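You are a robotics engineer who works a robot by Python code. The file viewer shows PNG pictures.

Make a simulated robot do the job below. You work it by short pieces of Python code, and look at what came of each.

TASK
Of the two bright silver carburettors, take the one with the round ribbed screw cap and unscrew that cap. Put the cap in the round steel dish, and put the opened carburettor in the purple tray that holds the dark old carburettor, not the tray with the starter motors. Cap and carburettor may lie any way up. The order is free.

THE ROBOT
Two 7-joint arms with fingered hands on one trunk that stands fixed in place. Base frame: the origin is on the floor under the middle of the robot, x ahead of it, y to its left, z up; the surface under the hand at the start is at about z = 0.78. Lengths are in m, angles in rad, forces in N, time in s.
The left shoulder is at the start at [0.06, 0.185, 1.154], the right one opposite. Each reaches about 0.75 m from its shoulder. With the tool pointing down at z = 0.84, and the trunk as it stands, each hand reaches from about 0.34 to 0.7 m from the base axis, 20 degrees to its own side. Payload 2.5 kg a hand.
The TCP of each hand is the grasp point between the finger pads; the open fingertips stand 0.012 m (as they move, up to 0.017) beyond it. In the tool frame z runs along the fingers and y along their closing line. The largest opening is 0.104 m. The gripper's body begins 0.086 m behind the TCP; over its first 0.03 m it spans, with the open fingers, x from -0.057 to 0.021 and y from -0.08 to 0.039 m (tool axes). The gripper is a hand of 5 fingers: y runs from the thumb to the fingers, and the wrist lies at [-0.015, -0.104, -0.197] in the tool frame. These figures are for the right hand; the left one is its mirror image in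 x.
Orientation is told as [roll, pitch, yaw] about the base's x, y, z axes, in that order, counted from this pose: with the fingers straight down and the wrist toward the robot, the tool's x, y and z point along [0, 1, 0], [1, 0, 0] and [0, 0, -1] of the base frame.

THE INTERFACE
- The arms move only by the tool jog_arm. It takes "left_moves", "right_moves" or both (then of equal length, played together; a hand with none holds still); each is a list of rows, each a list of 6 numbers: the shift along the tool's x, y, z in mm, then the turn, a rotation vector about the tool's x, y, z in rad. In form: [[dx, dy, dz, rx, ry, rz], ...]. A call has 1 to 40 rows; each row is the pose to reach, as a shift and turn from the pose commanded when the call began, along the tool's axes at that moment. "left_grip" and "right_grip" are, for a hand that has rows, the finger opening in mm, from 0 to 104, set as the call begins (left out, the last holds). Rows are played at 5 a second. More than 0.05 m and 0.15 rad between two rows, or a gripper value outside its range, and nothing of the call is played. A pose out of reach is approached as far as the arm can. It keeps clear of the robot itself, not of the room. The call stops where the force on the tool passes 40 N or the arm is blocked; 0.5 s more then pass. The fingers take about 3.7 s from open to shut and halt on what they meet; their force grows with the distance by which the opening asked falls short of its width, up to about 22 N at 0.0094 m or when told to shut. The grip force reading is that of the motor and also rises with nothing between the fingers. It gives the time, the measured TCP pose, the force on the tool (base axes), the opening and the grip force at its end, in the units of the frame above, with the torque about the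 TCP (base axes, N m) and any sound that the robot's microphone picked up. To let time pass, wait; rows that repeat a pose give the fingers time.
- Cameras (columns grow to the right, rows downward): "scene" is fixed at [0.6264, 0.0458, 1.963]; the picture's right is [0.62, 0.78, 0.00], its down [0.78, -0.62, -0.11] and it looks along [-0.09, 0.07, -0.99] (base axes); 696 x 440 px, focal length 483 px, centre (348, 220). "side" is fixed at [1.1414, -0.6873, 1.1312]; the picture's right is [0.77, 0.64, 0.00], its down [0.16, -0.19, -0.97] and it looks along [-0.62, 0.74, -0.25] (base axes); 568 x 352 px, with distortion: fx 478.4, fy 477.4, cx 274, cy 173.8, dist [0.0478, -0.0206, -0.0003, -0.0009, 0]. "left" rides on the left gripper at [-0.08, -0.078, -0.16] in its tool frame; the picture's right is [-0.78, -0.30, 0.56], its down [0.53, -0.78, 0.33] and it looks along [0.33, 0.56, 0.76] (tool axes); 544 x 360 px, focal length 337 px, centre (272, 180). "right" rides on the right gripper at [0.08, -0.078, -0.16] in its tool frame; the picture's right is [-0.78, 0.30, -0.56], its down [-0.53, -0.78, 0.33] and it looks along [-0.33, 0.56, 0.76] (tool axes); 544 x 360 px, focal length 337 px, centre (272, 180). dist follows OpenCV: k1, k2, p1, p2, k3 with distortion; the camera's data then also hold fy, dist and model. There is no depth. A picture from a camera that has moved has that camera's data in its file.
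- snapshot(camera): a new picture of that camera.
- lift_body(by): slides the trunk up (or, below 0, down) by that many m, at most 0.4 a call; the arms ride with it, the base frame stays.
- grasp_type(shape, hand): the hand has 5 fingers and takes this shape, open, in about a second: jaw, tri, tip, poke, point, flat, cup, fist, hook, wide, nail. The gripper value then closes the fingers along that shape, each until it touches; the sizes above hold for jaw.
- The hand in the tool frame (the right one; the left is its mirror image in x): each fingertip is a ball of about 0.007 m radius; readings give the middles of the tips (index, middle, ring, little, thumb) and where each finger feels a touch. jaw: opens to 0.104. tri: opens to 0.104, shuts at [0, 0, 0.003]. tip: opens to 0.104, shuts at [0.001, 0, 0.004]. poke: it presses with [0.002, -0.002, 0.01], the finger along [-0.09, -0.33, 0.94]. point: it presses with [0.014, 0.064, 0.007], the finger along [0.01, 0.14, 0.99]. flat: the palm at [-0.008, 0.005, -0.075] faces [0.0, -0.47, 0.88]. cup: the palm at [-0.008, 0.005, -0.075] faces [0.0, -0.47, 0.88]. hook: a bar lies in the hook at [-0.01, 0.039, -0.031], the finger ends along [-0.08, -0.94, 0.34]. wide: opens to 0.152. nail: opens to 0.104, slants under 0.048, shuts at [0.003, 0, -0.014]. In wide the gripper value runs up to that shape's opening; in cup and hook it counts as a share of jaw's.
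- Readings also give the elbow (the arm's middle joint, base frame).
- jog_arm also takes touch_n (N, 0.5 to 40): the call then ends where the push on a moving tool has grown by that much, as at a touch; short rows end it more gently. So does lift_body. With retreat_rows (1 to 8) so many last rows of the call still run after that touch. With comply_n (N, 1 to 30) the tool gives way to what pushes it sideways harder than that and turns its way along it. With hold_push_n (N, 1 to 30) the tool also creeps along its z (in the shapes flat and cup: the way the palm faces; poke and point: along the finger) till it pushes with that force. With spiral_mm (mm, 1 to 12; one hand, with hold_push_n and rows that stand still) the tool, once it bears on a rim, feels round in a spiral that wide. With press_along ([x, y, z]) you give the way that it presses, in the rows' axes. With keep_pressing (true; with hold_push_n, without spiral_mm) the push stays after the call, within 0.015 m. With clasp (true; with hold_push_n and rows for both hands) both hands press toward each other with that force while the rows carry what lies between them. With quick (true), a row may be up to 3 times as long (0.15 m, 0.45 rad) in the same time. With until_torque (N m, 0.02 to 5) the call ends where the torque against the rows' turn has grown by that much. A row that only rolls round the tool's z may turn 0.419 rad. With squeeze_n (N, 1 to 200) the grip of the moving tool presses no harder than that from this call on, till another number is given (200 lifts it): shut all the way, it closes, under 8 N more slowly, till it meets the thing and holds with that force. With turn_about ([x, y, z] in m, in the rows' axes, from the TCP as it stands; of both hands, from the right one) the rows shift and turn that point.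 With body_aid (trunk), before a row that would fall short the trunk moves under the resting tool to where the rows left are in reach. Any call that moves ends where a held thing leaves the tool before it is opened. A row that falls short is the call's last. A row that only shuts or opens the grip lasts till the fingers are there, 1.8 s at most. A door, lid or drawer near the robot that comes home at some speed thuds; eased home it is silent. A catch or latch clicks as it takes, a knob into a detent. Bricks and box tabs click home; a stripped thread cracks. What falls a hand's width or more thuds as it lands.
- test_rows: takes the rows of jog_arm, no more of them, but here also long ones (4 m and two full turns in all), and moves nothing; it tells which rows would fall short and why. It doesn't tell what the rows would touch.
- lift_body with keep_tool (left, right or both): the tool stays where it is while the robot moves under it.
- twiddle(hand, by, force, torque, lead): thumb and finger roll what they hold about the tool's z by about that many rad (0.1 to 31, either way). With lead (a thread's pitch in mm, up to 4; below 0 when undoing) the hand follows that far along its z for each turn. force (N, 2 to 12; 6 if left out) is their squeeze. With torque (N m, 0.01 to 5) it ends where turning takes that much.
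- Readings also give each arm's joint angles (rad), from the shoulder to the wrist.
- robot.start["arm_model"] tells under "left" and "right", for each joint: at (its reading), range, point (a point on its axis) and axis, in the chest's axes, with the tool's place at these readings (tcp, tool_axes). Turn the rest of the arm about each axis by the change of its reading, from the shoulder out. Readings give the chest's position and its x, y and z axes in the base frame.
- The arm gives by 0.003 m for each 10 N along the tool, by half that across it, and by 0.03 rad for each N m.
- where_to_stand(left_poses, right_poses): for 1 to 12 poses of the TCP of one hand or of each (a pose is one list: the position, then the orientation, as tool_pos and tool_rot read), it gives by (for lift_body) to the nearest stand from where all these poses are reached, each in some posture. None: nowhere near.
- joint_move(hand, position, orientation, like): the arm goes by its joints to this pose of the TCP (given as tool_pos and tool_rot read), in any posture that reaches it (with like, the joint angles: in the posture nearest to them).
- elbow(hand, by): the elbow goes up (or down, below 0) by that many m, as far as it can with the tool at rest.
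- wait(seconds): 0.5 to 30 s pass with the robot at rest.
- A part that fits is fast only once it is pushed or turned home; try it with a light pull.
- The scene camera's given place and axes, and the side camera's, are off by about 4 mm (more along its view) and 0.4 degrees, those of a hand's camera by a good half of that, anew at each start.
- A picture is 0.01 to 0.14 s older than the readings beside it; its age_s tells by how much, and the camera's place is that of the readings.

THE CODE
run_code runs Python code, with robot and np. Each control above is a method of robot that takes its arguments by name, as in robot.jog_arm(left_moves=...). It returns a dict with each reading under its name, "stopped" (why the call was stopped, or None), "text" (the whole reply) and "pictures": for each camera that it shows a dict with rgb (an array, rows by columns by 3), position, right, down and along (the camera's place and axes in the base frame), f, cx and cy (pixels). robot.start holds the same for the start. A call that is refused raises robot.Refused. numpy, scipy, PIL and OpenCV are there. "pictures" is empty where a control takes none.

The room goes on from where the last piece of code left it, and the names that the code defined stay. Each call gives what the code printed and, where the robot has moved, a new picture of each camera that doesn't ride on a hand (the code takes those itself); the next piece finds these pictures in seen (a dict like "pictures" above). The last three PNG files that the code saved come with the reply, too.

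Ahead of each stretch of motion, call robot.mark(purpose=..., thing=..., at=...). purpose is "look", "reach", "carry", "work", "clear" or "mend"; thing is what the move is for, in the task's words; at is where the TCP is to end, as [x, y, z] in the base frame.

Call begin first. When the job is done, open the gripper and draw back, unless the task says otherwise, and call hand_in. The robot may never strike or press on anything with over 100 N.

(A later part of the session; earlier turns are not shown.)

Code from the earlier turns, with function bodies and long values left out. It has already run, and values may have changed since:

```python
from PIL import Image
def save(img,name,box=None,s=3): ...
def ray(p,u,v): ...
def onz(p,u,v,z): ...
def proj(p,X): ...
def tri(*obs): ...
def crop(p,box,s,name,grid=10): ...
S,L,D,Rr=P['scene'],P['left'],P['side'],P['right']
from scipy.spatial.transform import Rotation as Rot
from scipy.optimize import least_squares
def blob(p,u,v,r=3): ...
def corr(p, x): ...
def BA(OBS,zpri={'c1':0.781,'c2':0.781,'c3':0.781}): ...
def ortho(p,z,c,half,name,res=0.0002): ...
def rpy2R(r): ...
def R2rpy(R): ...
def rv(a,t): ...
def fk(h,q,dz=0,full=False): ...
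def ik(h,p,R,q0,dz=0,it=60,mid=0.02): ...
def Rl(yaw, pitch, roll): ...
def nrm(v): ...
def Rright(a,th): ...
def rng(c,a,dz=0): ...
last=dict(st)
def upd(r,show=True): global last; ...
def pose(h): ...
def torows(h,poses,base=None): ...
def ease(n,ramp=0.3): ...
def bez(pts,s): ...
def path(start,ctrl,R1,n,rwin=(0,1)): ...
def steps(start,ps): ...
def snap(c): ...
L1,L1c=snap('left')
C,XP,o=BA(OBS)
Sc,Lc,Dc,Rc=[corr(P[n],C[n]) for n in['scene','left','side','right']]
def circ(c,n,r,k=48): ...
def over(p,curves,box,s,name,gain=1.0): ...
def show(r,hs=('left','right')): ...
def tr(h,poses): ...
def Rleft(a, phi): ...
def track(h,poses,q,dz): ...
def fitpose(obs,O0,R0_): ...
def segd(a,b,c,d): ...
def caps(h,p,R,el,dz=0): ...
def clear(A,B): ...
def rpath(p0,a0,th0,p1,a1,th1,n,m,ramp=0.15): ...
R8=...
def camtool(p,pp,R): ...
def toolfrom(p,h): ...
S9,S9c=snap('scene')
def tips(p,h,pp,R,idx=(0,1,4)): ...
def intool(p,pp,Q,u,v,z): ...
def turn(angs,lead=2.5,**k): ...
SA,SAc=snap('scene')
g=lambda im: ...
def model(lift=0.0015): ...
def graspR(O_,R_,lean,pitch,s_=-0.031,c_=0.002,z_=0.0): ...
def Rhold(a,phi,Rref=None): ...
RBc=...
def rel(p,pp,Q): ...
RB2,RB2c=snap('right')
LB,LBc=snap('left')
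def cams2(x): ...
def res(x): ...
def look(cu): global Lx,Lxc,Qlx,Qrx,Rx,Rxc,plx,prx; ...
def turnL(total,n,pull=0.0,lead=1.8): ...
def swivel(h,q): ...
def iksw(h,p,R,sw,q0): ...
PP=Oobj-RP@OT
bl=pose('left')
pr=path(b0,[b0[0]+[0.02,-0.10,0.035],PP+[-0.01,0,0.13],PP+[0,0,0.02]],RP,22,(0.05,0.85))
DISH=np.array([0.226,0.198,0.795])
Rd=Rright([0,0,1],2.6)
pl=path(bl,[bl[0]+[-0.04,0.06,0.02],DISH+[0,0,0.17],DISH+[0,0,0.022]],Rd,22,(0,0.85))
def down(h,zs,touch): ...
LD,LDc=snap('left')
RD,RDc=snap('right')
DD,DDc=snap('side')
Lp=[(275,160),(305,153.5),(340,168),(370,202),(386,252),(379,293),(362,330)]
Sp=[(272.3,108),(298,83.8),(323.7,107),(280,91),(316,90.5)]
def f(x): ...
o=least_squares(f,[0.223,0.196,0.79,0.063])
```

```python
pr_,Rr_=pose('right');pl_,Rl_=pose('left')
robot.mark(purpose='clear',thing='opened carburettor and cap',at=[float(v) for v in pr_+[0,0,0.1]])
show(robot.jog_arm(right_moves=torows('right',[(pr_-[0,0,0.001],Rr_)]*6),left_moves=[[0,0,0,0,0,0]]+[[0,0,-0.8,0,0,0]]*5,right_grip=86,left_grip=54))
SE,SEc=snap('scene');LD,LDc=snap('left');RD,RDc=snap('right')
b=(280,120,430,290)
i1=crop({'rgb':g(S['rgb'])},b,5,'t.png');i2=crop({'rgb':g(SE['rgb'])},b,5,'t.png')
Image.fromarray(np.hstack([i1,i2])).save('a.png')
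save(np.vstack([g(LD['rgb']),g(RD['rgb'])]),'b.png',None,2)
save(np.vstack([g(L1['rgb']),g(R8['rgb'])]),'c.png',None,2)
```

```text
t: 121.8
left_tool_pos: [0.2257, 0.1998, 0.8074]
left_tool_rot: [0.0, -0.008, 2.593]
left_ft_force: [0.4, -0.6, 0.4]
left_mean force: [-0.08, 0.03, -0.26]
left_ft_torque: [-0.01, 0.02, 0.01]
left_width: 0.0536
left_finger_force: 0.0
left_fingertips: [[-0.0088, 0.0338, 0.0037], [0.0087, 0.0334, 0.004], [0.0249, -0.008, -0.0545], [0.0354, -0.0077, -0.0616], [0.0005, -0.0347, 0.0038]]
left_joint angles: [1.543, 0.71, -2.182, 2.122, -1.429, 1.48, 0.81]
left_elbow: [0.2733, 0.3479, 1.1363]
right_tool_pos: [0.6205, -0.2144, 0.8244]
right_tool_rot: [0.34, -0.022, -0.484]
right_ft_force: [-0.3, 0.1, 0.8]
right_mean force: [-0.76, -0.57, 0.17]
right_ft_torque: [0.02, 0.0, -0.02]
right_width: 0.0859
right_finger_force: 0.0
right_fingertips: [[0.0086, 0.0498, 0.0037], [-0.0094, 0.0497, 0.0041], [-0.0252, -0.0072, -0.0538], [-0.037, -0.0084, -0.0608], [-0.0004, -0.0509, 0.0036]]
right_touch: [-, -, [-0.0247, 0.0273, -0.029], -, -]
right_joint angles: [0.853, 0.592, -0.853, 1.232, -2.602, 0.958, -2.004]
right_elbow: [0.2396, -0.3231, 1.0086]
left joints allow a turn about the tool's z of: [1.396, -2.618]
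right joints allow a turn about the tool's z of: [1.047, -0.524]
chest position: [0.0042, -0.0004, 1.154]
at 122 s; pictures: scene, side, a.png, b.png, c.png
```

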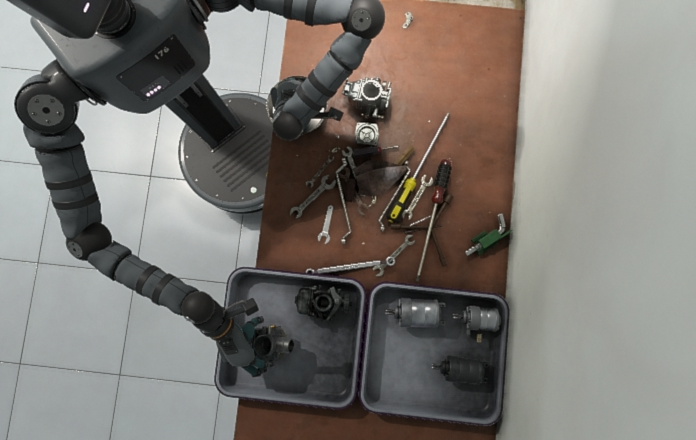

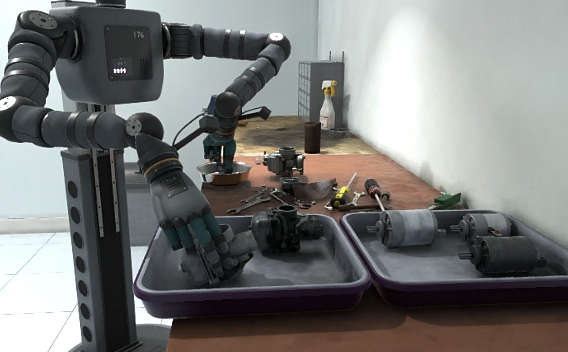

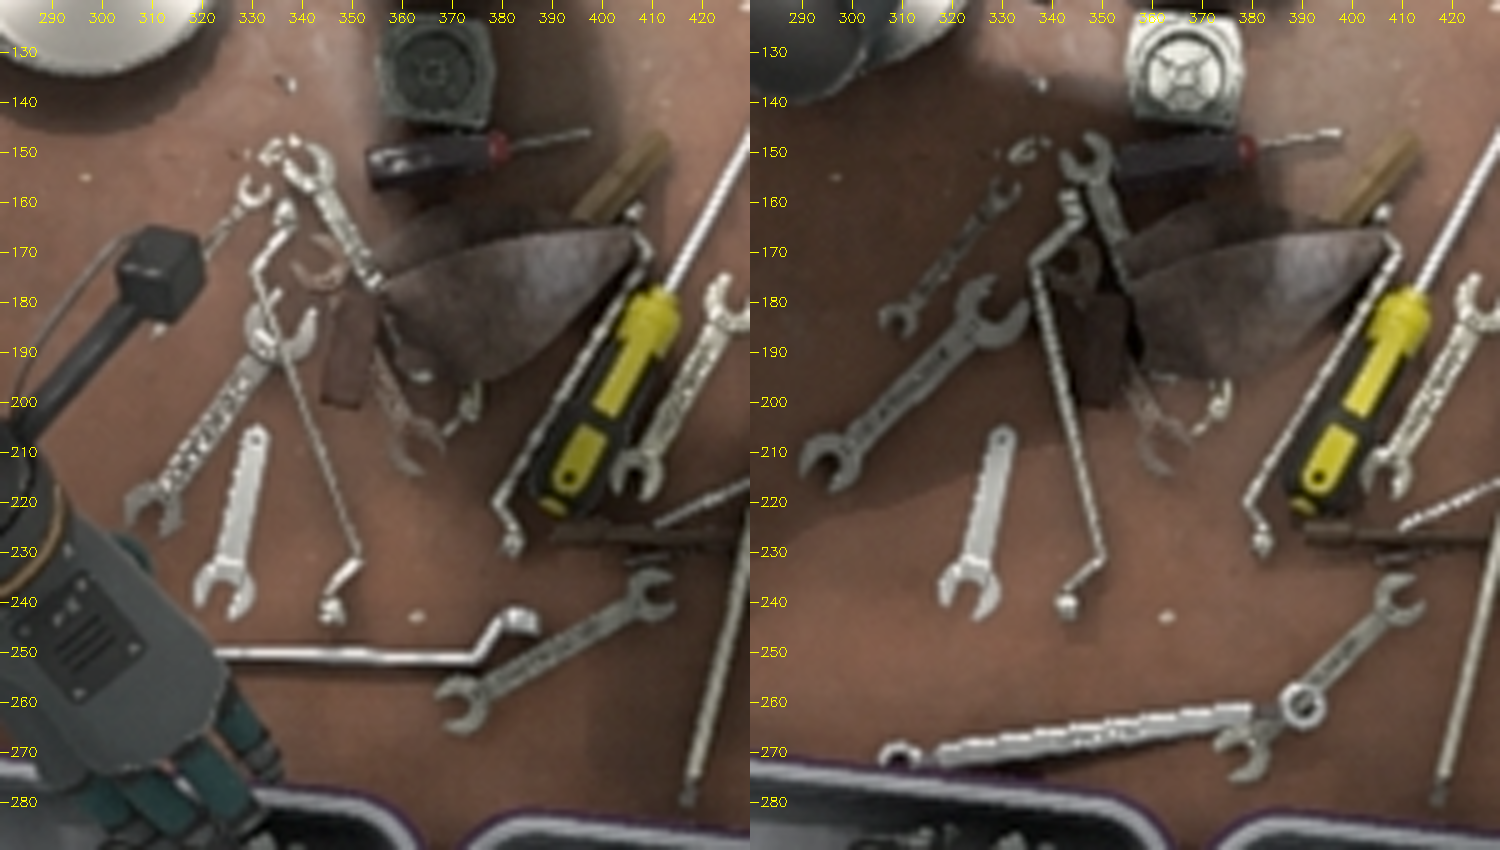

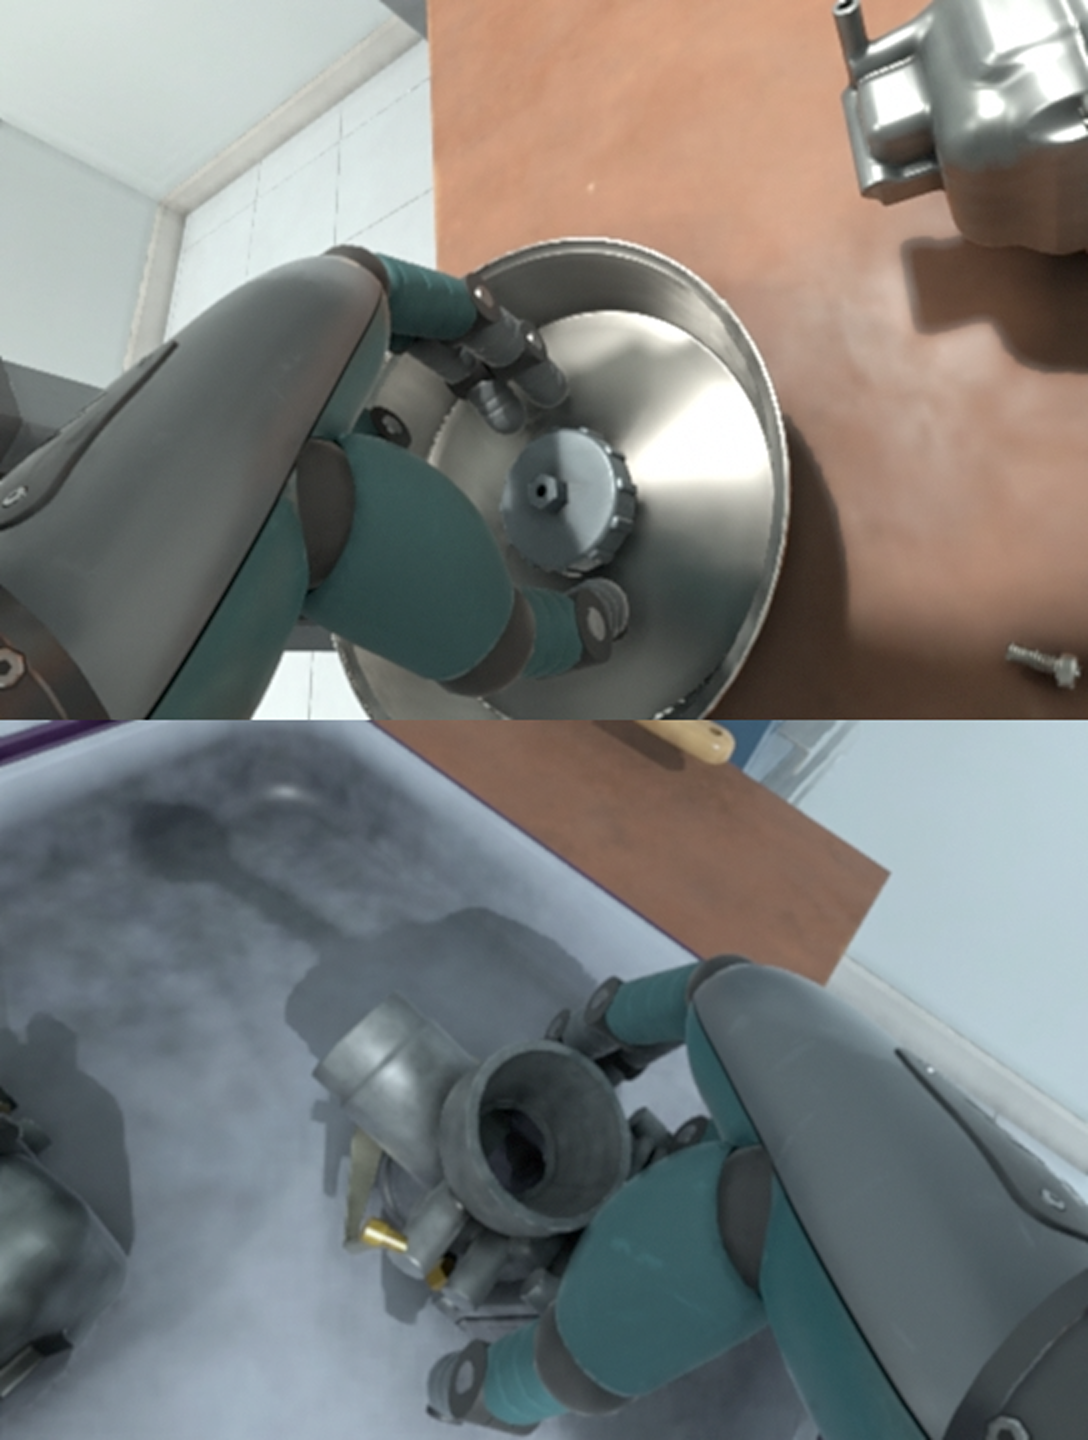

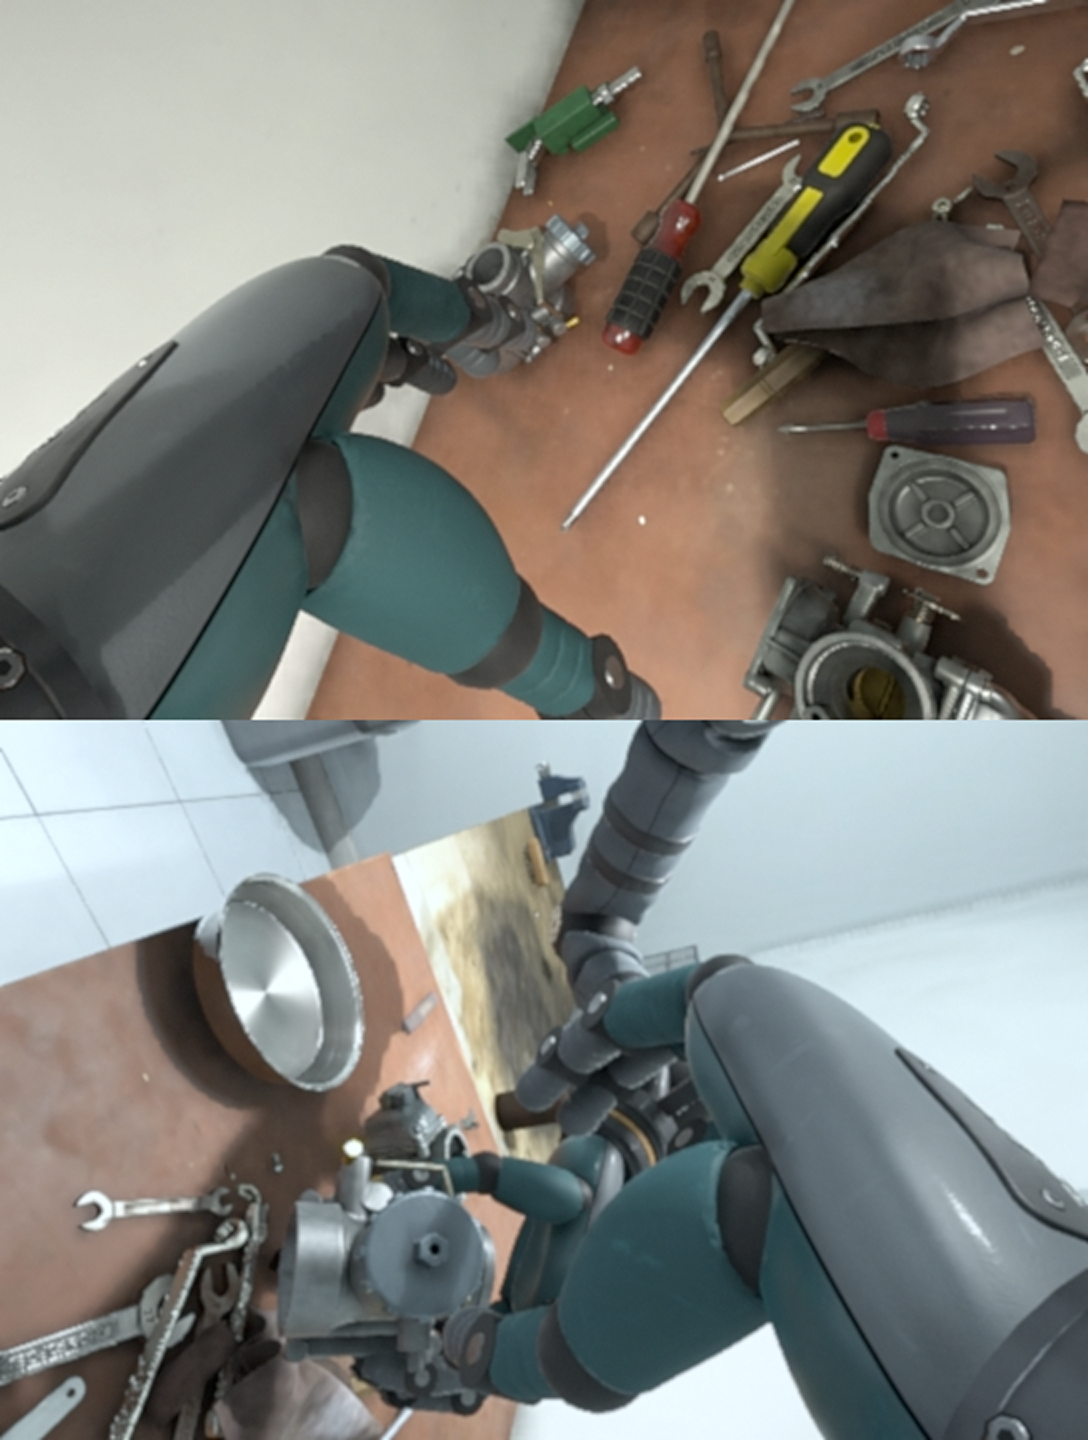

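```python
A0,B0=onz(S9c,303.3,255.8,0.79),onz(S9c,383.5,244,0.79)
a0,b0_=onz(S9c,311.5,250,0.79),onz(S9c,375.5,251,0.79)
print('orig',A0,B0,a0,b0_,(a0+b0_)/2,np.degrees(np.arctan2(*(b0_-a0)[[0,1]])))
a1,b1=onz(SEc,317.5,270.3,0.797),onz(SEc,380,262,0.787)
print('now',a1,b1,(a1+b1)/2,np.degrees(np.arctan2(*(b1-a1)[[0,1]])))
LBn=corr(LB,C['left'])
print('ringA',tri((SEc,309.7,271),(LBn,416.5,224.5)),'bendA',tri((SEc,317.5,270.3),(LBn,407.5,214.5)))
print('ringB',tri((SAc,390.5,259.2),(RBc,156.5,198),(RB2c,185,167)))
SS=dict(SEc);SS['rgb']=g(SE['rgb'])
ortho(SS,0.79,(0.59,0.06),0.105,'a.png',0.0002)
def Rh(yaw,pitch,lean=0): return rpy2R([np.radians(lean),-np.radians(pitch),np.radians(yaw)])
ql=np.array(last['left_joint angles']);qr=np.array(last['right_joint angles'])
pick=np.array([0.621,0.083,0.793])
for dz in[0,-0.07]:
    print('dz',dz)
    seq=[(pl_+(pick+[0,0,0.1]-pl_)*k+[0,0,0.1*np.sin(np.pi*k)],Rh(149-179*k,12*k)) for k in np.linspace(0,1,16)]+[(pick,Rh(-30,12))]
    T=track('left',seq,ql,dz);print('pick',T[-1].round(2))
    T2=track('left',path((pick,Rh(-30,12)),[np.array([0.53,0.06,0.91])],Rh(-20,60),10),T[-1][:7],dz);print(T2[::3].round(2))
    T3=track('right',path((pr_,Rr_),[np.array([0.51,0.005,0.91])],Rh(-20,-30),10),qr,dz);print('recv',T3[-1].round(2))
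    for yaw,pit,lean in[(-36,12,0),(-30,12,0),(-30,12,12),(-34,8,12)]:
        T4=track('right',path((np.array([0.51,0.005,0.91]),Rh(-20,-30)),[np.array([0.556,0.035,0.793])],Rh(yaw,pit,lean),10),T3[-1][:7],dz);print('place',yaw,pit,lean,T4[-1].round(2))
```

```text
orig [ 0.5201 -0.0202  0.79  ] [0.6196 0.1497 0.79  ] [0.5215 0.004  0.79  ] [0.6206 0.1239 0.79  ] [0.5711 0.0639 0.79  ] 39.58511095323032
now [ 0.5695 -0.0146  0.797 ] [0.6482 0.1158 0.787 ] [0.6088 0.0506 0.792 ] 31.08919850279126
ringA (array([ 0.5586, -0.0308,  0.7917]), [0.0003, 0.0003]) bendA (array([ 0.5696, -0.0146,  0.7999]), [0.0001, 0.0001])
ringB (array([0.6584, 0.1382, 0.802 ]), [0.0005, 0.0008, 0.0004])
dz 0
pick [ 1.55  0.25 -2.52  0.97 -1.66 -0.06 -2.44  0.    0.32  0.24  1.13]
[[ 1.38  0.42 -2.05  1.04 -2.    0.15 -2.51  0.    0.31  0.28  1.1 ]
 [ 0.72  0.6  -1.02  1.49 -2.83  0.42 -2.47  0.01  0.22  0.32  0.99]
 [ 0.17  0.31 -0.39  1.74 -2.83  0.29 -2.97  0.04  0.12  0.26  0.9 ]
 [ 0.02  0.21 -0.31  1.81 -2.83  0.07 -2.97  0.08  0.09  0.23  0.89]]
recv [ 1.49  0.1  -1.49  0.96 -1.8   1.54 -1.93  0.    0.33 -0.19  1.13]
place -36 12 0 [ 1.29 -0.33 -2.07  0.68 -2.31  1.35 -1.16  0.    0.3  -0.08  1.07]
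place -30 12 0 [ 1.32 -0.25 -2.07  0.84 -2.36  1.31 -1.15  0.    0.31 -0.1   1.08]
place -30 12 12 [ 1.33 -0.07 -2.05  1.13 -2.55  1.25 -0.9   0.    0.32 -0.15  1.08]
place -34 8 12 [ 1.34 -0.09 -2.02  1.07 -2.45  1.25 -0.92  0.    0.32 -0.14  1.08]
dz -0.07
pick [ 1.5   0.5  -1.94  1.17 -1.78  0.34 -2.75  0.    0.31  0.3   1.06]
[[ 1.51  0.52 -1.94  1.23 -1.93  0.33 -2.61  0.    0.3   0.3   1.06]
 [ 1.1   0.75 -1.39  1.65 -2.83  0.51 -2.12  0.01  0.25  0.35  0.99]
 [ 0.25  0.32 -0.35  1.93 -2.83  0.55 -2.97  0.03  0.14  0.26  0.84]
 [ 0.09  0.2  -0.28  2.02 -2.83  0.36 -2.97  0.07  0.1   0.23  0.82]]
recv [ 1.63  0.09 -1.47  0.94 -1.7   1.65 -1.95  0.    0.33 -0.19  1.1 ]
place -36 12 0 [ 1.51 -0.25 -2.04  0.94 -2.18  1.46 -1.13  0.    0.32 -0.1   1.06]
place -30 12 0 [ 1.53 -0.18 -2.04  1.06 -2.22  1.41 -1.15  0.    0.32 -0.12  1.06]
place -30 12 12 [ 1.53 -0.02 -2.02  1.32 -2.4   1.34 -0.92  0.    0.33 -0.16  1.06]
place -34 8 12 [ 1.53 -0.03 -1.99  1.25 -2.31  1.34 -0.94  0.    0.33 -0.16  1.07]
at 122 s; pictures: a.png
```

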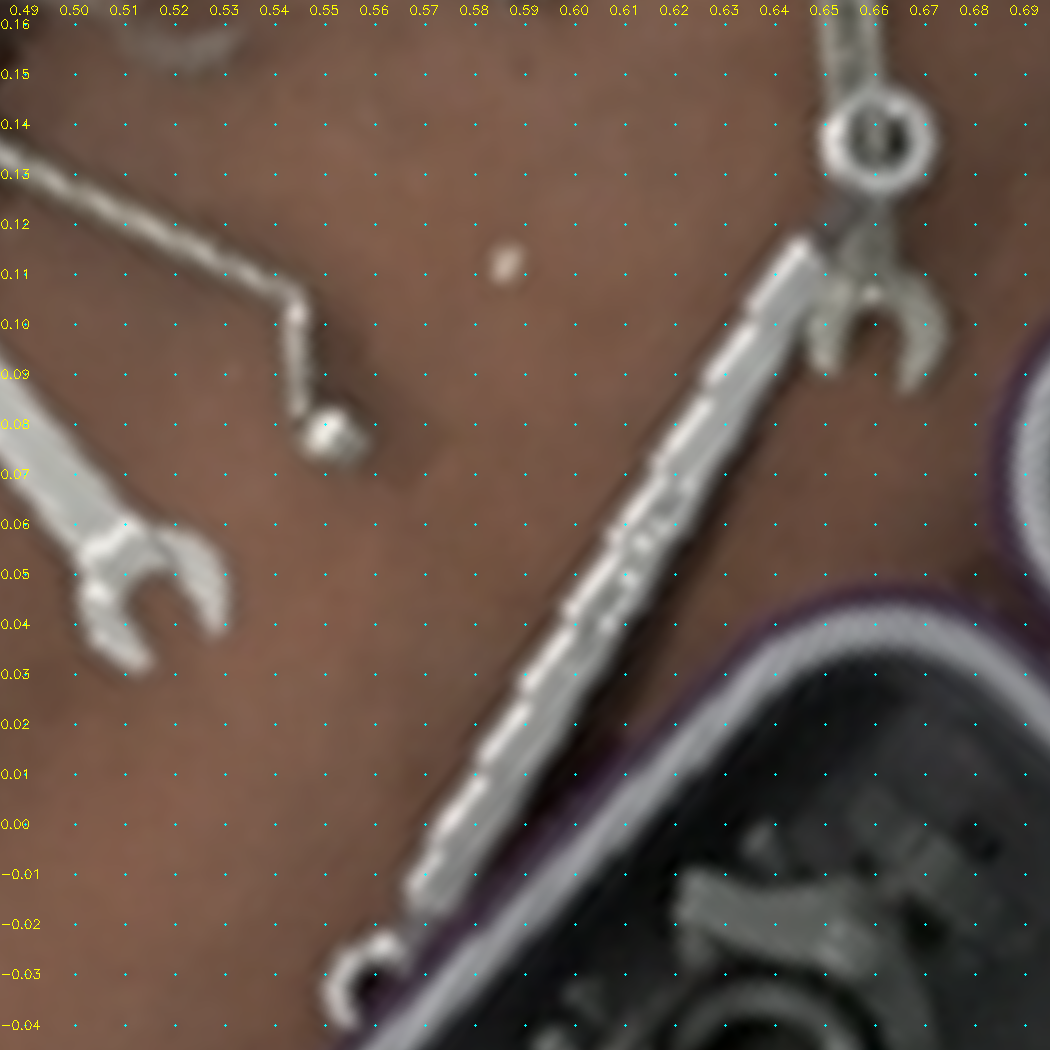

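```python
lv=nrm(b1-a1);lh=nrm([lv[0],lv[1],0]);uv_=np.array([lh[1],-lh[0],0]);mid=(a1+b1)/2
pick=mid+0.028*lv+[0,0,0.0035]; RPk=Rh(-31,14); pre=pick-0.075*RPk[:,2]
up=np.array([0.245,0.19,0.90])
qu=track('left',path((pl_,Rl_),[up],Rl_,5),ql,0)[-1];print(qu.round(2))
qu=iksw('left',up,Rl_,swivel('left',ql)[0],qu[:7]);print(qu)
for sw in[0.7,1.0,1.3]:
    qp=iksw('left',pre,RPk,sw,[1.0,0.5,-0.9,1.1,0.9,-1.0,0.5]);print('sw',sw,qp.round(2))
    for s_ in np.linspace(0,1,9):
        p_,R_,pts,_=fk('left',qu+(qp-qu)*s_,0,True); cl=caps('left',p_,R_,pts[3])
        print(round(s_,2),p_.round(3),'cam',cl['cam'][1].round(3),'low',round(min(min(v[0][2],v[1][2])-v[2] for v in cl.values()),3))
    T2=track('left',[(pick,RPk)]+path((pick,RPk),[np.array([0.53,0.06,0.91])],Rh(-25,60),10),qp,0);print(T2[::5].round(2))
```

```text
[ 1.7   0.77 -1.95  2.18 -1.19  1.72  0.82  0.    0.27  0.36  1.17]
[ 1.8172  0.7226 -2.0945  2.1761 -1.1406  1.6253  0.7781]
sw 0.7 [ 0.8   0.37 -0.62  1.29  0.78 -0.93 -0.11]
0.0 [0.245 0.19  0.9  ] cam [0.37  0.216 1.079] low 0.886
0.12 [0.245 0.059 0.91 ] cam [0.371 0.185 1.04 ] low 0.896
0.25 [ 0.279 -0.058  0.97 ] cam [0.369 0.138 1.017] low 0.955
0.38 [ 0.354 -0.128  1.052] cam [0.372 0.088 1.014] low 0.987
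0.5 [ 0.459 -0.135  1.118] cam [0.386 0.05  1.024] low 0.997
0.62 [ 0.568 -0.087  1.13 ] cam [0.408 0.032 1.036] low 1.009
0.75 [ 0.643 -0.013  1.075] cam [0.43  0.033 1.04 ] low 0.988
0.88 [0.658 0.052 0.973] cam [0.445 0.05  1.032] low 0.937
1.0 [0.608 0.084 0.866] cam [0.449 0.077 1.019] low 0.843
[[ 0.79  0.26 -0.66  0.97  0.85 -0.69 -0.3   0.    0.26  0.24  0.98]
 [ 0.4   0.41 -0.53  1.56  0.55 -0.42 -0.02  0.    0.17  0.28  0.93]
 [ 0.08  0.34 -0.39  1.78  0.38 -0.02 -0.03  0.    0.1   0.27  0.9 ]]
sw 1.0 [ 0.93  0.49 -0.92  1.29  0.91 -0.79  0.05]
0.0 [0.245 0.19  0.9  ] cam [0.37  0.216 1.079] low 0.886
0.12 [0.241 0.072 0.908] cam [0.368 0.195 1.04 ] low 0.895
0.25 [ 0.274 -0.035  0.955] cam [0.362 0.159 1.014] low 0.942
0.38 [ 0.348 -0.103  1.02 ] cam [0.362 0.116 1.004] low 0.977
0.5 [ 0.45  -0.118  1.072] cam [0.373 0.079 1.009] low 0.982
0.62 [ 0.553 -0.082  1.081] cam [0.392 0.056 1.018] low 0.991
0.75 [ 0.625 -0.018  1.038] cam [0.416 0.05  1.025] low 0.997
0.88 [0.645 0.045 0.955] cam [0.436 0.058 1.024] low 0.92
1.0 [0.608 0.084 0.866] cam [0.449 0.077 1.019] low 0.843
[[ 0.89  0.35 -0.96  0.97  0.99 -0.58 -0.15  0.    0.27  0.26  1.  ]
 [ 0.47  0.5  -0.68  1.56  0.41 -0.36  0.26  0.    0.18  0.3   0.94]
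 [ 0.08  0.35 -0.39  1.78  0.12 -0.02  0.24  0.    0.1   0.27  0.9 ]]
sw 1.3 [ 1.11  0.57 -1.26  1.29  1.03 -0.63  0.21]
0.0 [0.245 0.19  0.9  ] cam [0.37  0.216 1.079] low 0.886
0.12 [0.237 0.085 0.905] cam [0.365 0.204 1.04 ] low 0.892
0.25 [ 0.268 -0.012  0.942] cam [0.356 0.177 1.013] low 0.926
0.38 [ 0.338 -0.078  0.992] cam [0.353 0.142 1.001] low 0.97
0.5 [ 0.434 -0.099  1.031] cam [0.36  0.107 1.001] low 0.974
0.62 [ 0.532 -0.074  1.038] cam [0.378 0.08  1.008] low 0.981
0.75 [ 0.605 -0.02   1.005] cam [0.402 0.067 1.015] low 0.966
0.88 [0.631 0.04  0.94 ] cam [0.427 0.066 1.019] low 0.905
1.0 [0.608 0.084 0.866] cam [0.449 0.077 1.019] low 0.843
[[ 1.03  0.41 -1.28  0.97  1.13 -0.45 -0.01  0.    0.28  0.27  1.03]
 [ 0.54  0.57 -0.81  1.56  0.25 -0.33  0.52  0.    0.19  0.32  0.96]
 [ 0.09  0.35 -0.4   1.78 -0.13 -0.02  0.49  0.    0.1   0.27  0.9 ]]
at 122 s; pictures: none, as the robot has not moved
```

```python
n=26
e=ease(n,0.2); pp=path((pl_,Rl_),[pl_+[0,0,0.22],pre+[-0.08,0.02,0.12],pre],Rl_,n)
er=[0,0]+list(ease(n-2,0.12))
yaw0=np.degrees(last['left_tool_rot'][2])
seq=[(p,Rh(yaw0+(-29-yaw0)*k,14*k)) for (p,_),k in zip(pp,er)]
print(steps((pl_,Rl_),seq))
T=track('left',seq+[(pick,RPk)],ql,0);print(T[::3].round(2),T[-1].round(2))
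for yaw,pit,c in[(0,55,(0.52,0.06,0.91)),(12,55,(0.51,0.05,0.91)),(20,55,(0.50,0.04,0.91)),(12,45,(0.49,0.04,0.90))]:
    c=np.array(c);R=Rh(yaw,pit)
    T2=track('left',path((pick,RPk),[c],R,10),T[-1][:7],0);print(yaw,pit);print(T2[::3].round(2))
    Rr2=Rh(yaw,pit-90);cr=c-0.058*R[:,0]
    T3=track('right',path((pr_,Rr_),[cr],Rr2,10),qr,0);print(' recv',T3[-1].round(2),clear(caps('left',c,R,T2[-1][8:]),caps('right',cr,Rr2,T3[-1][8:])))
```

```text
(np.float64(0.025502602855387208), 0.14159240736797254)
[[ 1.52  0.72 -2.15  2.12 -1.44  1.5   0.81  0.    0.27  0.35  1.13]
 [ 1.57  0.73 -2.06  2.2  -1.4   1.65  0.77  0.    0.27  0.35  1.14]
 [ 1.74  0.6  -1.99  2.26 -1.32  1.83  0.53  0.    0.29  0.32  1.19]
 [ 1.92  0.46 -1.99  2.18 -1.38  1.91  0.09  0.    0.3   0.29  1.23]
 [ 2.01  0.38 -2.06  2.07 -1.62  1.82 -0.39  0.    0.3   0.27  1.26]
 [ 2.    0.38 -2.12  1.97 -1.94  1.6  -0.81  0.    0.3   0.27  1.25]
 [ 1.88  0.44 -2.13  1.82 -2.26  1.27 -1.2   0.    0.3   0.29  1.22]
 [ 1.69  0.52 -2.07  1.59 -2.46  0.82 -1.61  0.    0.3   0.3   1.17]
 [ 1.61  0.53 -2.1   1.34 -2.23  0.31 -2.15  0.    0.3   0.31  1.15]] [ 1.47  0.31 -2.31  0.97 -2.04  0.   -2.25  0.    0.32  0.25  1.11]
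0 55
[[ 1.36  0.42 -2.01  1.04 -2.2   0.15 -2.36  0.    0.31  0.28  1.09]
 [ 0.6   0.49 -0.86  1.56 -2.83  0.63 -2.45  0.08  0.21  0.3   0.96]
 [ 0.04 -0.13 -0.17  1.9  -2.83  0.56 -2.97  0.2   0.09  0.15  0.89]
 [-0.14 -0.37 -0.11  1.98 -2.83  0.28 -2.97  0.26  0.05  0.09  0.9 ]]
 recv [ 1.5  -0.08 -1.48  0.54 -1.71  1.53 -2.52  0.    0.33 -0.14  1.14] (np.float64(0.025), 'palm', 'thumb')
12 55
[[ 1.34  0.42 -1.97  1.05 -2.22  0.17 -2.36  0.    0.31  0.28  1.09]
 [ 0.72  0.54 -1.07  1.62 -2.83  0.77 -2.13  0.13  0.23  0.31  0.98]
 [ 1.58  0.23 -2.41  1.89 -2.83  1.61 -0.81  0.15  0.32  0.25  1.13]
 [ 1.63 -0.09 -2.54  1.81 -2.83  1.94 -0.49  0.01  0.33  0.15  1.15]]
 recv [ 1.51 -0.1  -1.49  0.47 -1.69  1.52 -2.78  0.    0.33 -0.14  1.14] (np.float64(0.025), 'palm', 'thumb')
20 55
[[ 1.33  0.43 -1.95  1.05 -2.24  0.19 -2.36  0.    0.31  0.28  1.09]
 [ 0.89  0.56 -1.33  1.66 -2.83  0.9  -1.88  0.15  0.25  0.31  1.01]
 [ 1.67 -0.03 -2.54  1.77 -2.83  1.66 -0.58  0.02  0.33  0.17  1.16]
 [ 1.62 -0.21 -2.53  1.71 -2.64  1.98 -0.48  0.01  0.32  0.12  1.15]]
 recv [ 1.51 -0.07 -1.5   0.52 -1.67  1.52 -2.9   0.    0.33 -0.15  1.14] (np.float64(0.025), 'palm', 'thumb')
12 45
[[ 1.35  0.42 -1.99  1.05 -2.21  0.17 -2.36  0.    0.31  0.28  1.09]
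 [ 0.89  0.58 -1.3   1.62 -2.83  0.81 -1.98  0.1   0.25  0.32  1.01]
 [ 1.75  0.06 -2.54  1.87 -2.83  1.48 -0.59  0.03  0.33  0.19  1.18]
 [ 1.69 -0.07 -2.49  1.91 -2.75  1.84 -0.52  0.    0.33  0.16  1.17]]
 recv [ 1.49 -0.28 -1.47  0.06 -1.68  1.63 -2.97  0.01  0.32 -0.13  1.13] (np.float64(0.025), 'palm', 'thumb')
at 122 s; pictures: none, as the robot has not moved
```

```python
def torows(h,poses,base=None):
    p0,R_=base or pose(h); out=[];prev=np.zeros(3)
    for p,R in poses:
        w=Rot.from_matrix(R_.T@R).as_rotvec(); n_=np.linalg.norm(w)
        if n_>1e-6:
            w2=w*(n_-2*np.pi)/n_
            if np.linalg.norm(w2-prev)<np.linalg.norm(w-prev): w=w2
        prev=w; out.append([float(v) for v in np.r_[R_.T@(p-p0)*1000,w]])
    return out
n=28
pp=path((pl_,Rl_),[pl_+[0,0,0.24],pre+[-0.08,0.02,0.10],pre],Rl_,n)
er=[0,0,0]+list(ease(n-3,0.1))
for bump in[0,15,25]:
    seq=[(p,Rh(yaw0+(329-yaw0)*k,14*k+bump*np.sin(np.pi*k**1.6))) for (p,_),k in zip(pp,er)]
    T=track('left',seq+[(pick,RPk)],ql,0);print(bump,steps((pl_,Rl_),seq),np.abs(np.diff(T[:-1,:7],axis=0)).max());print(T[12::2].round(2))
    print(tr('left',seq+[(pick,RPk)])['text'].split('left fingertips')[0][:300])
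for yaw,pit,c in[(-25,55,(0.53,0.055,0.91))]:
    c=np.array(c);R=Rh(yaw,pit)
    T2=track('left',path((pick,RPk),[c],R,10),T[-1][:7],0);print(yaw,pit);print(T2[::2].round(2))
```

```text
0 (np.float64(0.023744399609791765), 0.13593453681319198) 0.44823269015872613
[[ 1.64  0.83 -1.7   1.54 -0.79  1.65  1.39  0.    0.26  0.37  1.17]
 [ 1.61  0.78 -1.66  1.36 -0.77  1.55  1.51  0.    0.27  0.36  1.16]
 [ 1.56  0.73 -1.63  1.23 -0.77  1.42  1.64  0.    0.27  0.35  1.15]
 [ 1.51  0.69 -1.6   1.14 -0.8   1.24  1.78  0.    0.28  0.34  1.14]
 [ 1.46  0.65 -1.6   1.1  -0.85  1.02  1.95  0.    0.29  0.33  1.13]
 [ 1.43  0.63 -1.64  1.11 -0.94  0.76  2.19  0.    0.29  0.33  1.12]
 [ 1.47  0.6  -1.81  1.18 -1.09  0.45  2.58  0.    0.29  0.32  1.13]
 [ 1.78  0.39 -2.5   1.27 -0.83 -0.02  2.95  0.    0.31  0.28  1.19]
 [ 1.47  0.31 -2.32  0.97 -0.59 -0.    2.59  0.    0.32  0.25  1.11]]
every row is in reach

15 (np.float64(0.023744399609791765), 0.14143684674500262) 0.33463181210103476
[[ 1.59  0.79 -1.71  1.37 -0.66  1.74  1.29  0.    0.26  0.36  1.16]
 [ 1.53  0.75 -1.65  1.17 -0.6   1.66  1.37  0.    0.27  0.35  1.14]
 [ 1.46  0.72 -1.59  1.04 -0.56  1.52  1.46  0.    0.28  0.35  1.13]
 [ 1.39  0.71 -1.54  1.02 -0.56  1.3   1.56  0.    0.27  0.35  1.12]
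 [ 1.34  0.71 -1.51  1.06 -0.59  1.01  1.69  0.    0.27  0.35  1.1 ]
 [ 1.32  0.7  -1.57  1.14 -0.68  0.67  1.9   0.    0.27  0.34  1.1 ]
 [ 1.46  0.65 -1.86  1.23 -0.83  0.31  2.32  0.    0.29  0.33  1.12]
 [ 1.77  0.4  -2.48  1.29 -0.61 -0.04  2.71  0.    0.31  0.28  1.19]
 [ 1.47  0.31 -2.32  0.97 -0.44 -0.    2.44  0.    0.32  0.25  1.11]]
every row is in reach

25 (np.float64(0.023744399609791765), 0.1546208338116045) 0.3583617451432872
[[ 1.55  0.76 -1.71  1.26 -0.59  1.81  1.23  0.    0.27  0.36  1.15]
 [ 1.47  0.71 -1.64  1.03 -0.49  1.76  1.3   0.    0.28  0.35  1.13]
 [ 1.39  0.68 -1.57  0.89 -0.43  1.62  1.36  0.    0.28  0.34  1.11]
 [ 1.31  0.69 -1.49  0.89 -0.4   1.38  1.42  0.    0.27  0.34  1.1 ]
 [ 1.24  0.72 -1.45  0.99 -0.42  1.05  1.51  0.    0.27  0.35  1.09]
 [ 1.23  0.73 -1.5   1.13 -0.5   0.67  1.68  0.    0.26  0.35  1.08]
 [ 1.41  0.68 -1.82  1.25 -0.64  0.26  2.09  0.    0.28  0.34  1.11]
 [ 1.76  0.42 -2.45  1.29 -0.38 -0.04  2.45  0.    0.31  0.28  1.19]
 [ 1.47  0.31 -2.32  0.97 -0.26 -0.    2.25  0.    0.32  0.25  1.11]]
every row is in reach

-25 55
[[ 1.47  0.34 -2.29  1.03 -0.2  -0.05  2.16  0.    0.32  0.26  1.12]
 [ 1.38  0.55 -2.03  1.32 -0.22 -0.28  1.91  0.    0.29  0.31  1.1 ]
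 [ 1.13  0.71 -1.69  1.57 -0.44 -0.43  1.81  0.    0.26  0.35  1.06]
 [ 0.87  0.78 -1.42  1.73 -0.72 -0.53  1.84  0.    0.22  0.36  1.02]
 [ 0.66  0.79 -1.24  1.83 -0.98 -0.58  1.92  0.    0.19  0.36  1.  ]]
at 122 s; pictures: scene, side
```

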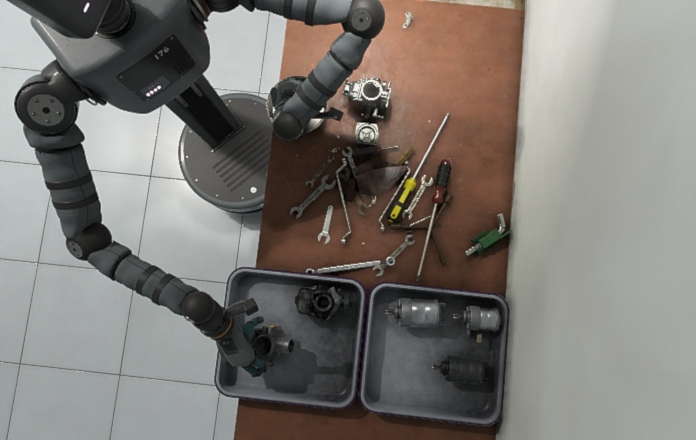

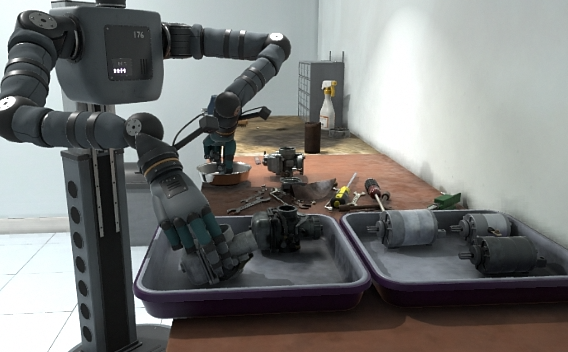

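```python
pick=mid+0.028*lv+[0,0,0.0045]; RPk=Rh(-31,11,-4); pre=pick-0.055*RPk[:,2]
n=28
pl_,Rl_=pose('left');pr_,Rr_=pose('right')
pp=path((pl_,Rl_),[pl_+[0,0,0.24],pre+[-0.08,0.02,0.12],pre],Rl_,n)
seq=[(p,Rh(yaw0+(329-yaw0)*k,11*k+18*np.sin(np.pi*k**1.6),-4*k)) for (p,_),k in zip(pp,er)]
WR=np.array([0.50,-0.14,0.97])
prr=path((pr_,Rr_),[pr_+[0,0,0.10],pr_+[-0.03,0.01,0.15],WR],Rh(-25,-30),24,(0.3,1));prr+=[prr[-1]]*4
TL=track('left',seq,ql,0);TR=track('right',prr,qr,0)
print(steps((pl_,Rl_),seq),min(clear(caps('right',*a,x[8:]),caps('left',*b,y[8:])) for a,b,x,y in zip(prr,seq,TR,TL)))
print([p.round(3) for p,_ in seq[::2]])
rl=torows('left',seq);rr=torows('right',prr)
t=robot.test_rows(left_moves=rl,right_moves=rr);print(t['text'][:200])
if t['text'].startswith('every'):
    robot.mark(purpose='mend',thing='ring spanner',at=[float(v) for v in pick])
    show(robot.jog_arm(left_moves=rl,right_moves=rr))
    LF,LFc=snap('left');RF,RFc=snap('right')
    save(np.vstack([g(LF['rgb']),g(RF['rgb'])]),'a.png',None,2)
```

```text
(np.float64(0.024472707013314304), 0.14473205433991418) (np.float64(0.165), 'cam', 'cam')
[array([0.226, 0.2  , 0.81 ]), array([0.226, 0.2  , 0.827]), array([0.232, 0.198, 0.86 ]), array([0.248, 0.193, 0.9  ]), array([0.28 , 0.183, 0.935]), array([0.322, 0.17 , 0.956]), array([0.368, 0.156, 0.963]), array([0.415, 0.142, 0.961]), array([0.461, 0.128, 0.951]), array([0.505, 0.115, 0.934]), array([0.547, 0.103, 0.912]), array([0.581, 0.093, 0.887]), array([0.604, 0.086, 0.864]), array([0.615, 0.084, 0.85 ])]
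every row is in reach
left fingertips at the last pose, as now bent (base frame): [[0.641, 0.057, 0.852], [0.65, 0.072, 0.85], [0.616, 0.116, 0.899], [0.621, 0.126, 0.904], [0.587, 0.1, 0.839]]
right 
t: 127.9
left_tool_pos: [0.6156, 0.0835, 0.8481]
left_tool_rot: [-0.071, -0.197, -0.541]
left_ft_force: [0.1, 0.4, -0.2]
left_ft_torque: [-0.02, 0.02, -0.01]
left_width: 0.0536
left_finger_force: 0.1
left_fingertips: [[-0.0088, 0.0338, 0.0037], [0.0087, 0.0334, 0.004], [0.0249, -0.008, -0.0545], [0.0354, -0.0077, -0.0616], [0.0005, -0.0347, 0.0038]]
left_joint angles: [1.702, 0.356, -2.457, 1.133, -0.115, 0.094, 2.283]
left_elbow: [0.321, 0.2671, 1.1705]
right_tool_pos: [0.5012, -0.1399, 0.9727]
right_tool_rot: [0.0, 0.524, -0.435]
right_ft_force: [-0.2, -0.2, -0.1]
right_ft_torque: [-0.01, 0.01, -0.02]
right_width: 0.0859
right_finger_force: 0.0
right_fingertips: [[0.0086, 0.0498, 0.0037], [-0.0094, 0.0497, 0.0041], [-0.0251, -0.007, -0.0552], [-0.037, -0.0084, -0.0608], [-0.0004, -0.0509, 0.0036]]
right_joint angles: [1.365, 0.506, -1.047, 1.325, -1.986, 1.871, -2.026]
right_elbow: [0.3007, -0.3002, 1.1135]
left joints allow a turn about the tool's z of: [0.524, 0.0]
right joints allow a turn about the tool's z of: [1.047, -0.873]
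chest position: [0.0065, 0.0002, 1.1538]
at 128 s; pictures: scene, side, a.png
```

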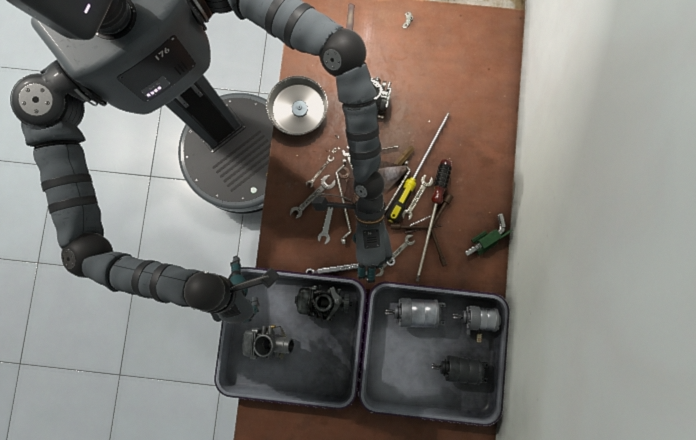

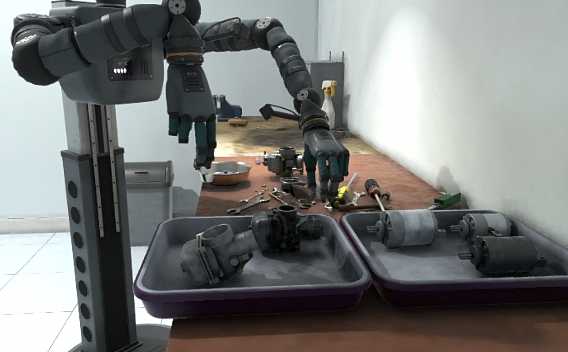

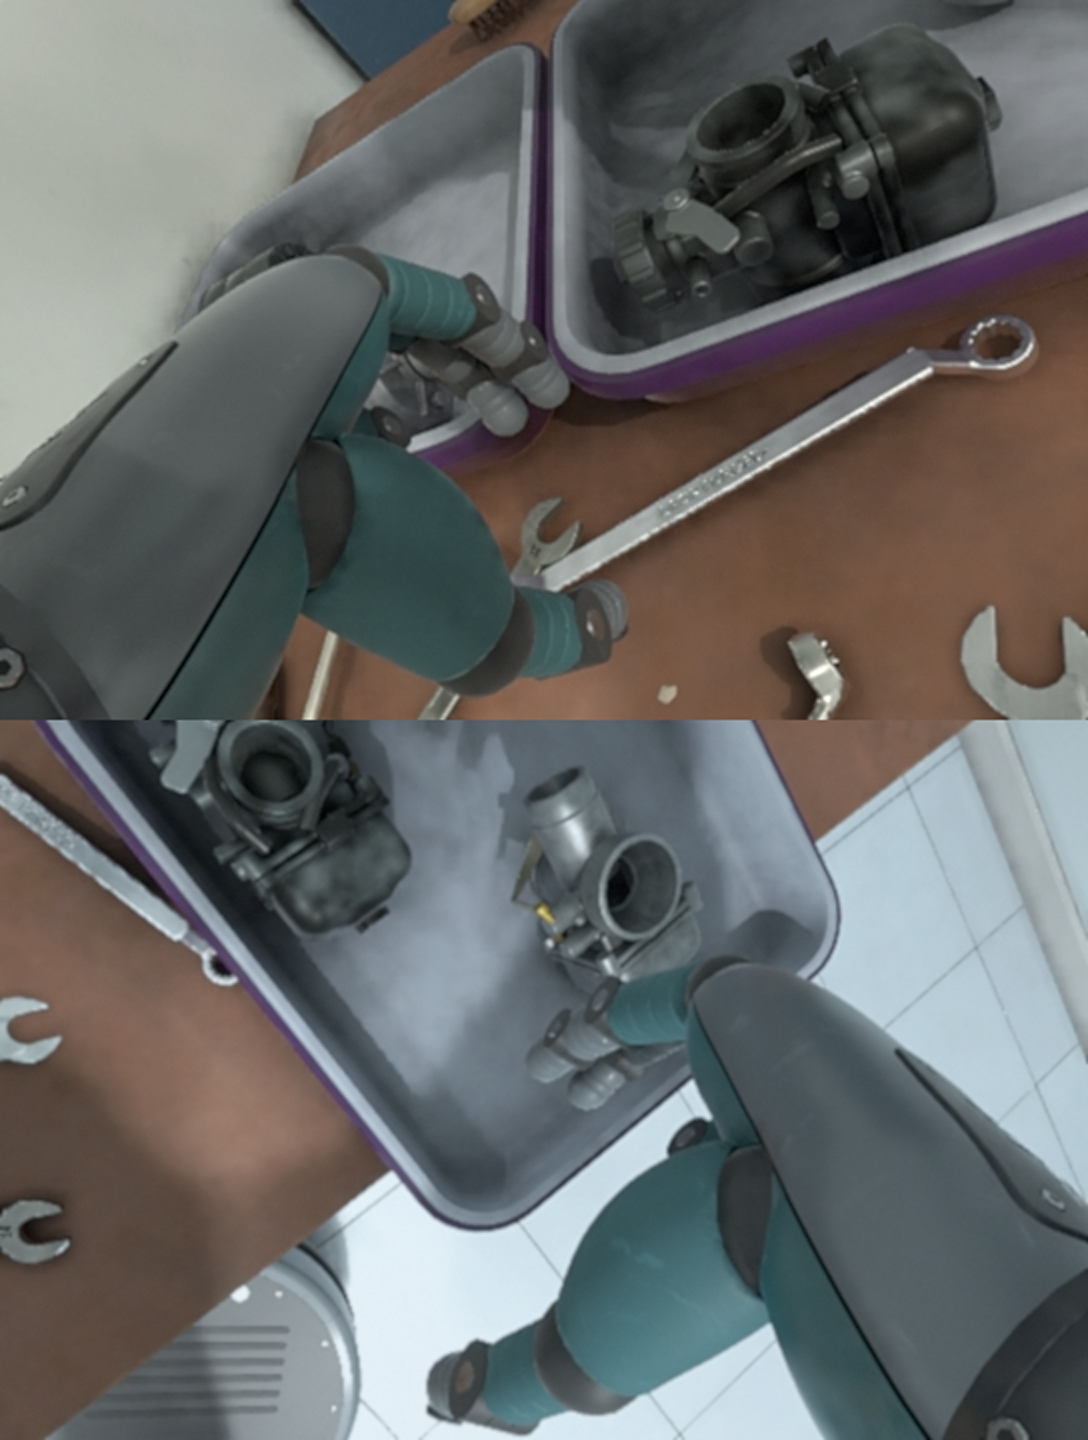

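```python
pF,QF=toolfrom(LF,'left')
over(LFc,[np.array([a1,b1])+uv_*k for k in(-0.0055,0.0055)]+[circ(pick+0.0035*RPk[:,2],lv,0.003)],(240,140,540,330),4,'a.png',1.1)
print('crumb',tri((SEc,362.86,242.85),(LFc,334,346.5)))
print('ringA',tri((SEc,309.7,271),(LFc,499,170.5),(RFc,110.5,123)))
print('bendA',tri((SEc,317.5,270.3),(LFc,460.5,179.5),(RFc,91,105)))
print('bendB',tri((SEc,380,262),(LFc,275,290)))
print('rim',onz(LFc,300,186,0.826),onz(LFc,330,182,0.826),onz(LFc,282,177,0.826))
```

```text
crumb (array([0.586 , 0.1117, 0.7836]), [0.0011, 0.0011])
ringA (array([ 0.5591, -0.0326,  0.7917]), [0.0019, 0.0012, 0.0022])
bendA (array([ 0.571 , -0.0157,  0.8   ]), [0.0019, 0.0016, 0.0019])
bendB (array([0.6486, 0.1137, 0.7819]), [0.0024, 0.0024])
rim [0.651  0.0407 0.826 ] [0.6312 0.0286 0.826 ] [0.6714 0.0411 0.826 ]
at 128 s; pictures: a.png
```

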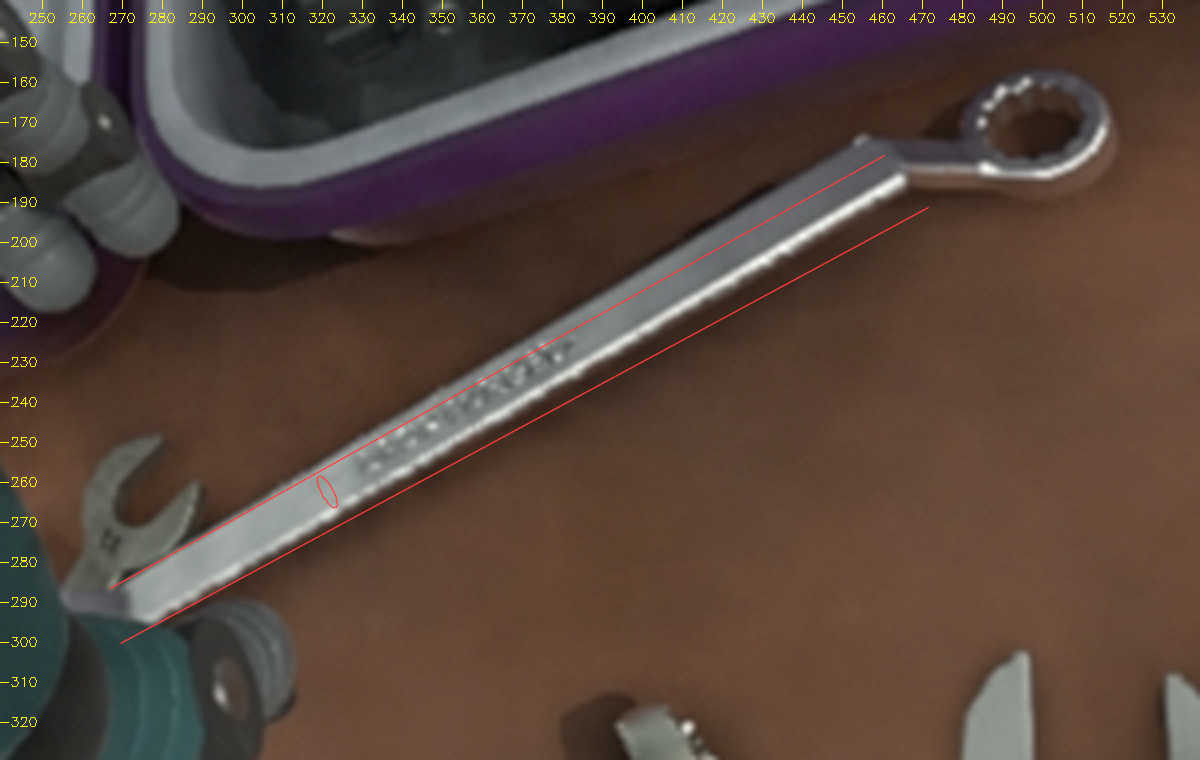

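```python
pick=mid+0.035*lv+0.0008*uv_+[0,0,0.004]
robot.mark(purpose='mend',thing='ring spanner',at=[float(v) for v in pick])
base=((pF+pose('left')[0])/2,QF)
ps=path(base,[pick-0.035*RPk[:,2],pick],RPk,10)
show(robot.jog_arm(left_moves=torows('left',ps,base),left_grip=24,touch_n=4),['left'])
LF2,LF2c=snap('left');pF,QF=toolfrom(LF2,'left')
over(LF2c,tips(LF2c,'left',pF,QF),(190,120,440,330),4,'a.png',1.1)
```

```text
t: 131.4
left_tool_pos: [0.6289, 0.0817, 0.7966]
left_tool_rot: [-0.062, -0.185, -0.546]
left_ft_force: [0.0, 0.3, 2.0]
left_ft_torque: [0.02, 0.02, -0.01]
left_width: 0.022
left_finger_force: 0.1
left_fingertips: [[-0.009, 0.0185, 0.0037], [0.0086, 0.0196, 0.0038], [0.0249, -0.008, -0.0545], [0.0354, -0.0077, -0.0616], [0.0003, -0.0199, 0.0023]]
left_touch: [-, -, -, -, [-0.004, -0.0228, 0.0132]]
left_joint angles: [1.48, 0.288, -2.344, 0.857, -0.131, 0.169, 2.19]
left_elbow: [0.3204, 0.2498, 1.1142]
left joints allow a turn about the tool's z of: [0.349, -0.175]
chest position: [0.0063, 0.0001, 1.1538]
stopped in row 10 (left hand): the force on the tool changed by as much as was asked; the commanded pose now lies on the row's line, as far along as the tool got
at 131 s; pictures: scene, side, a.png
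```

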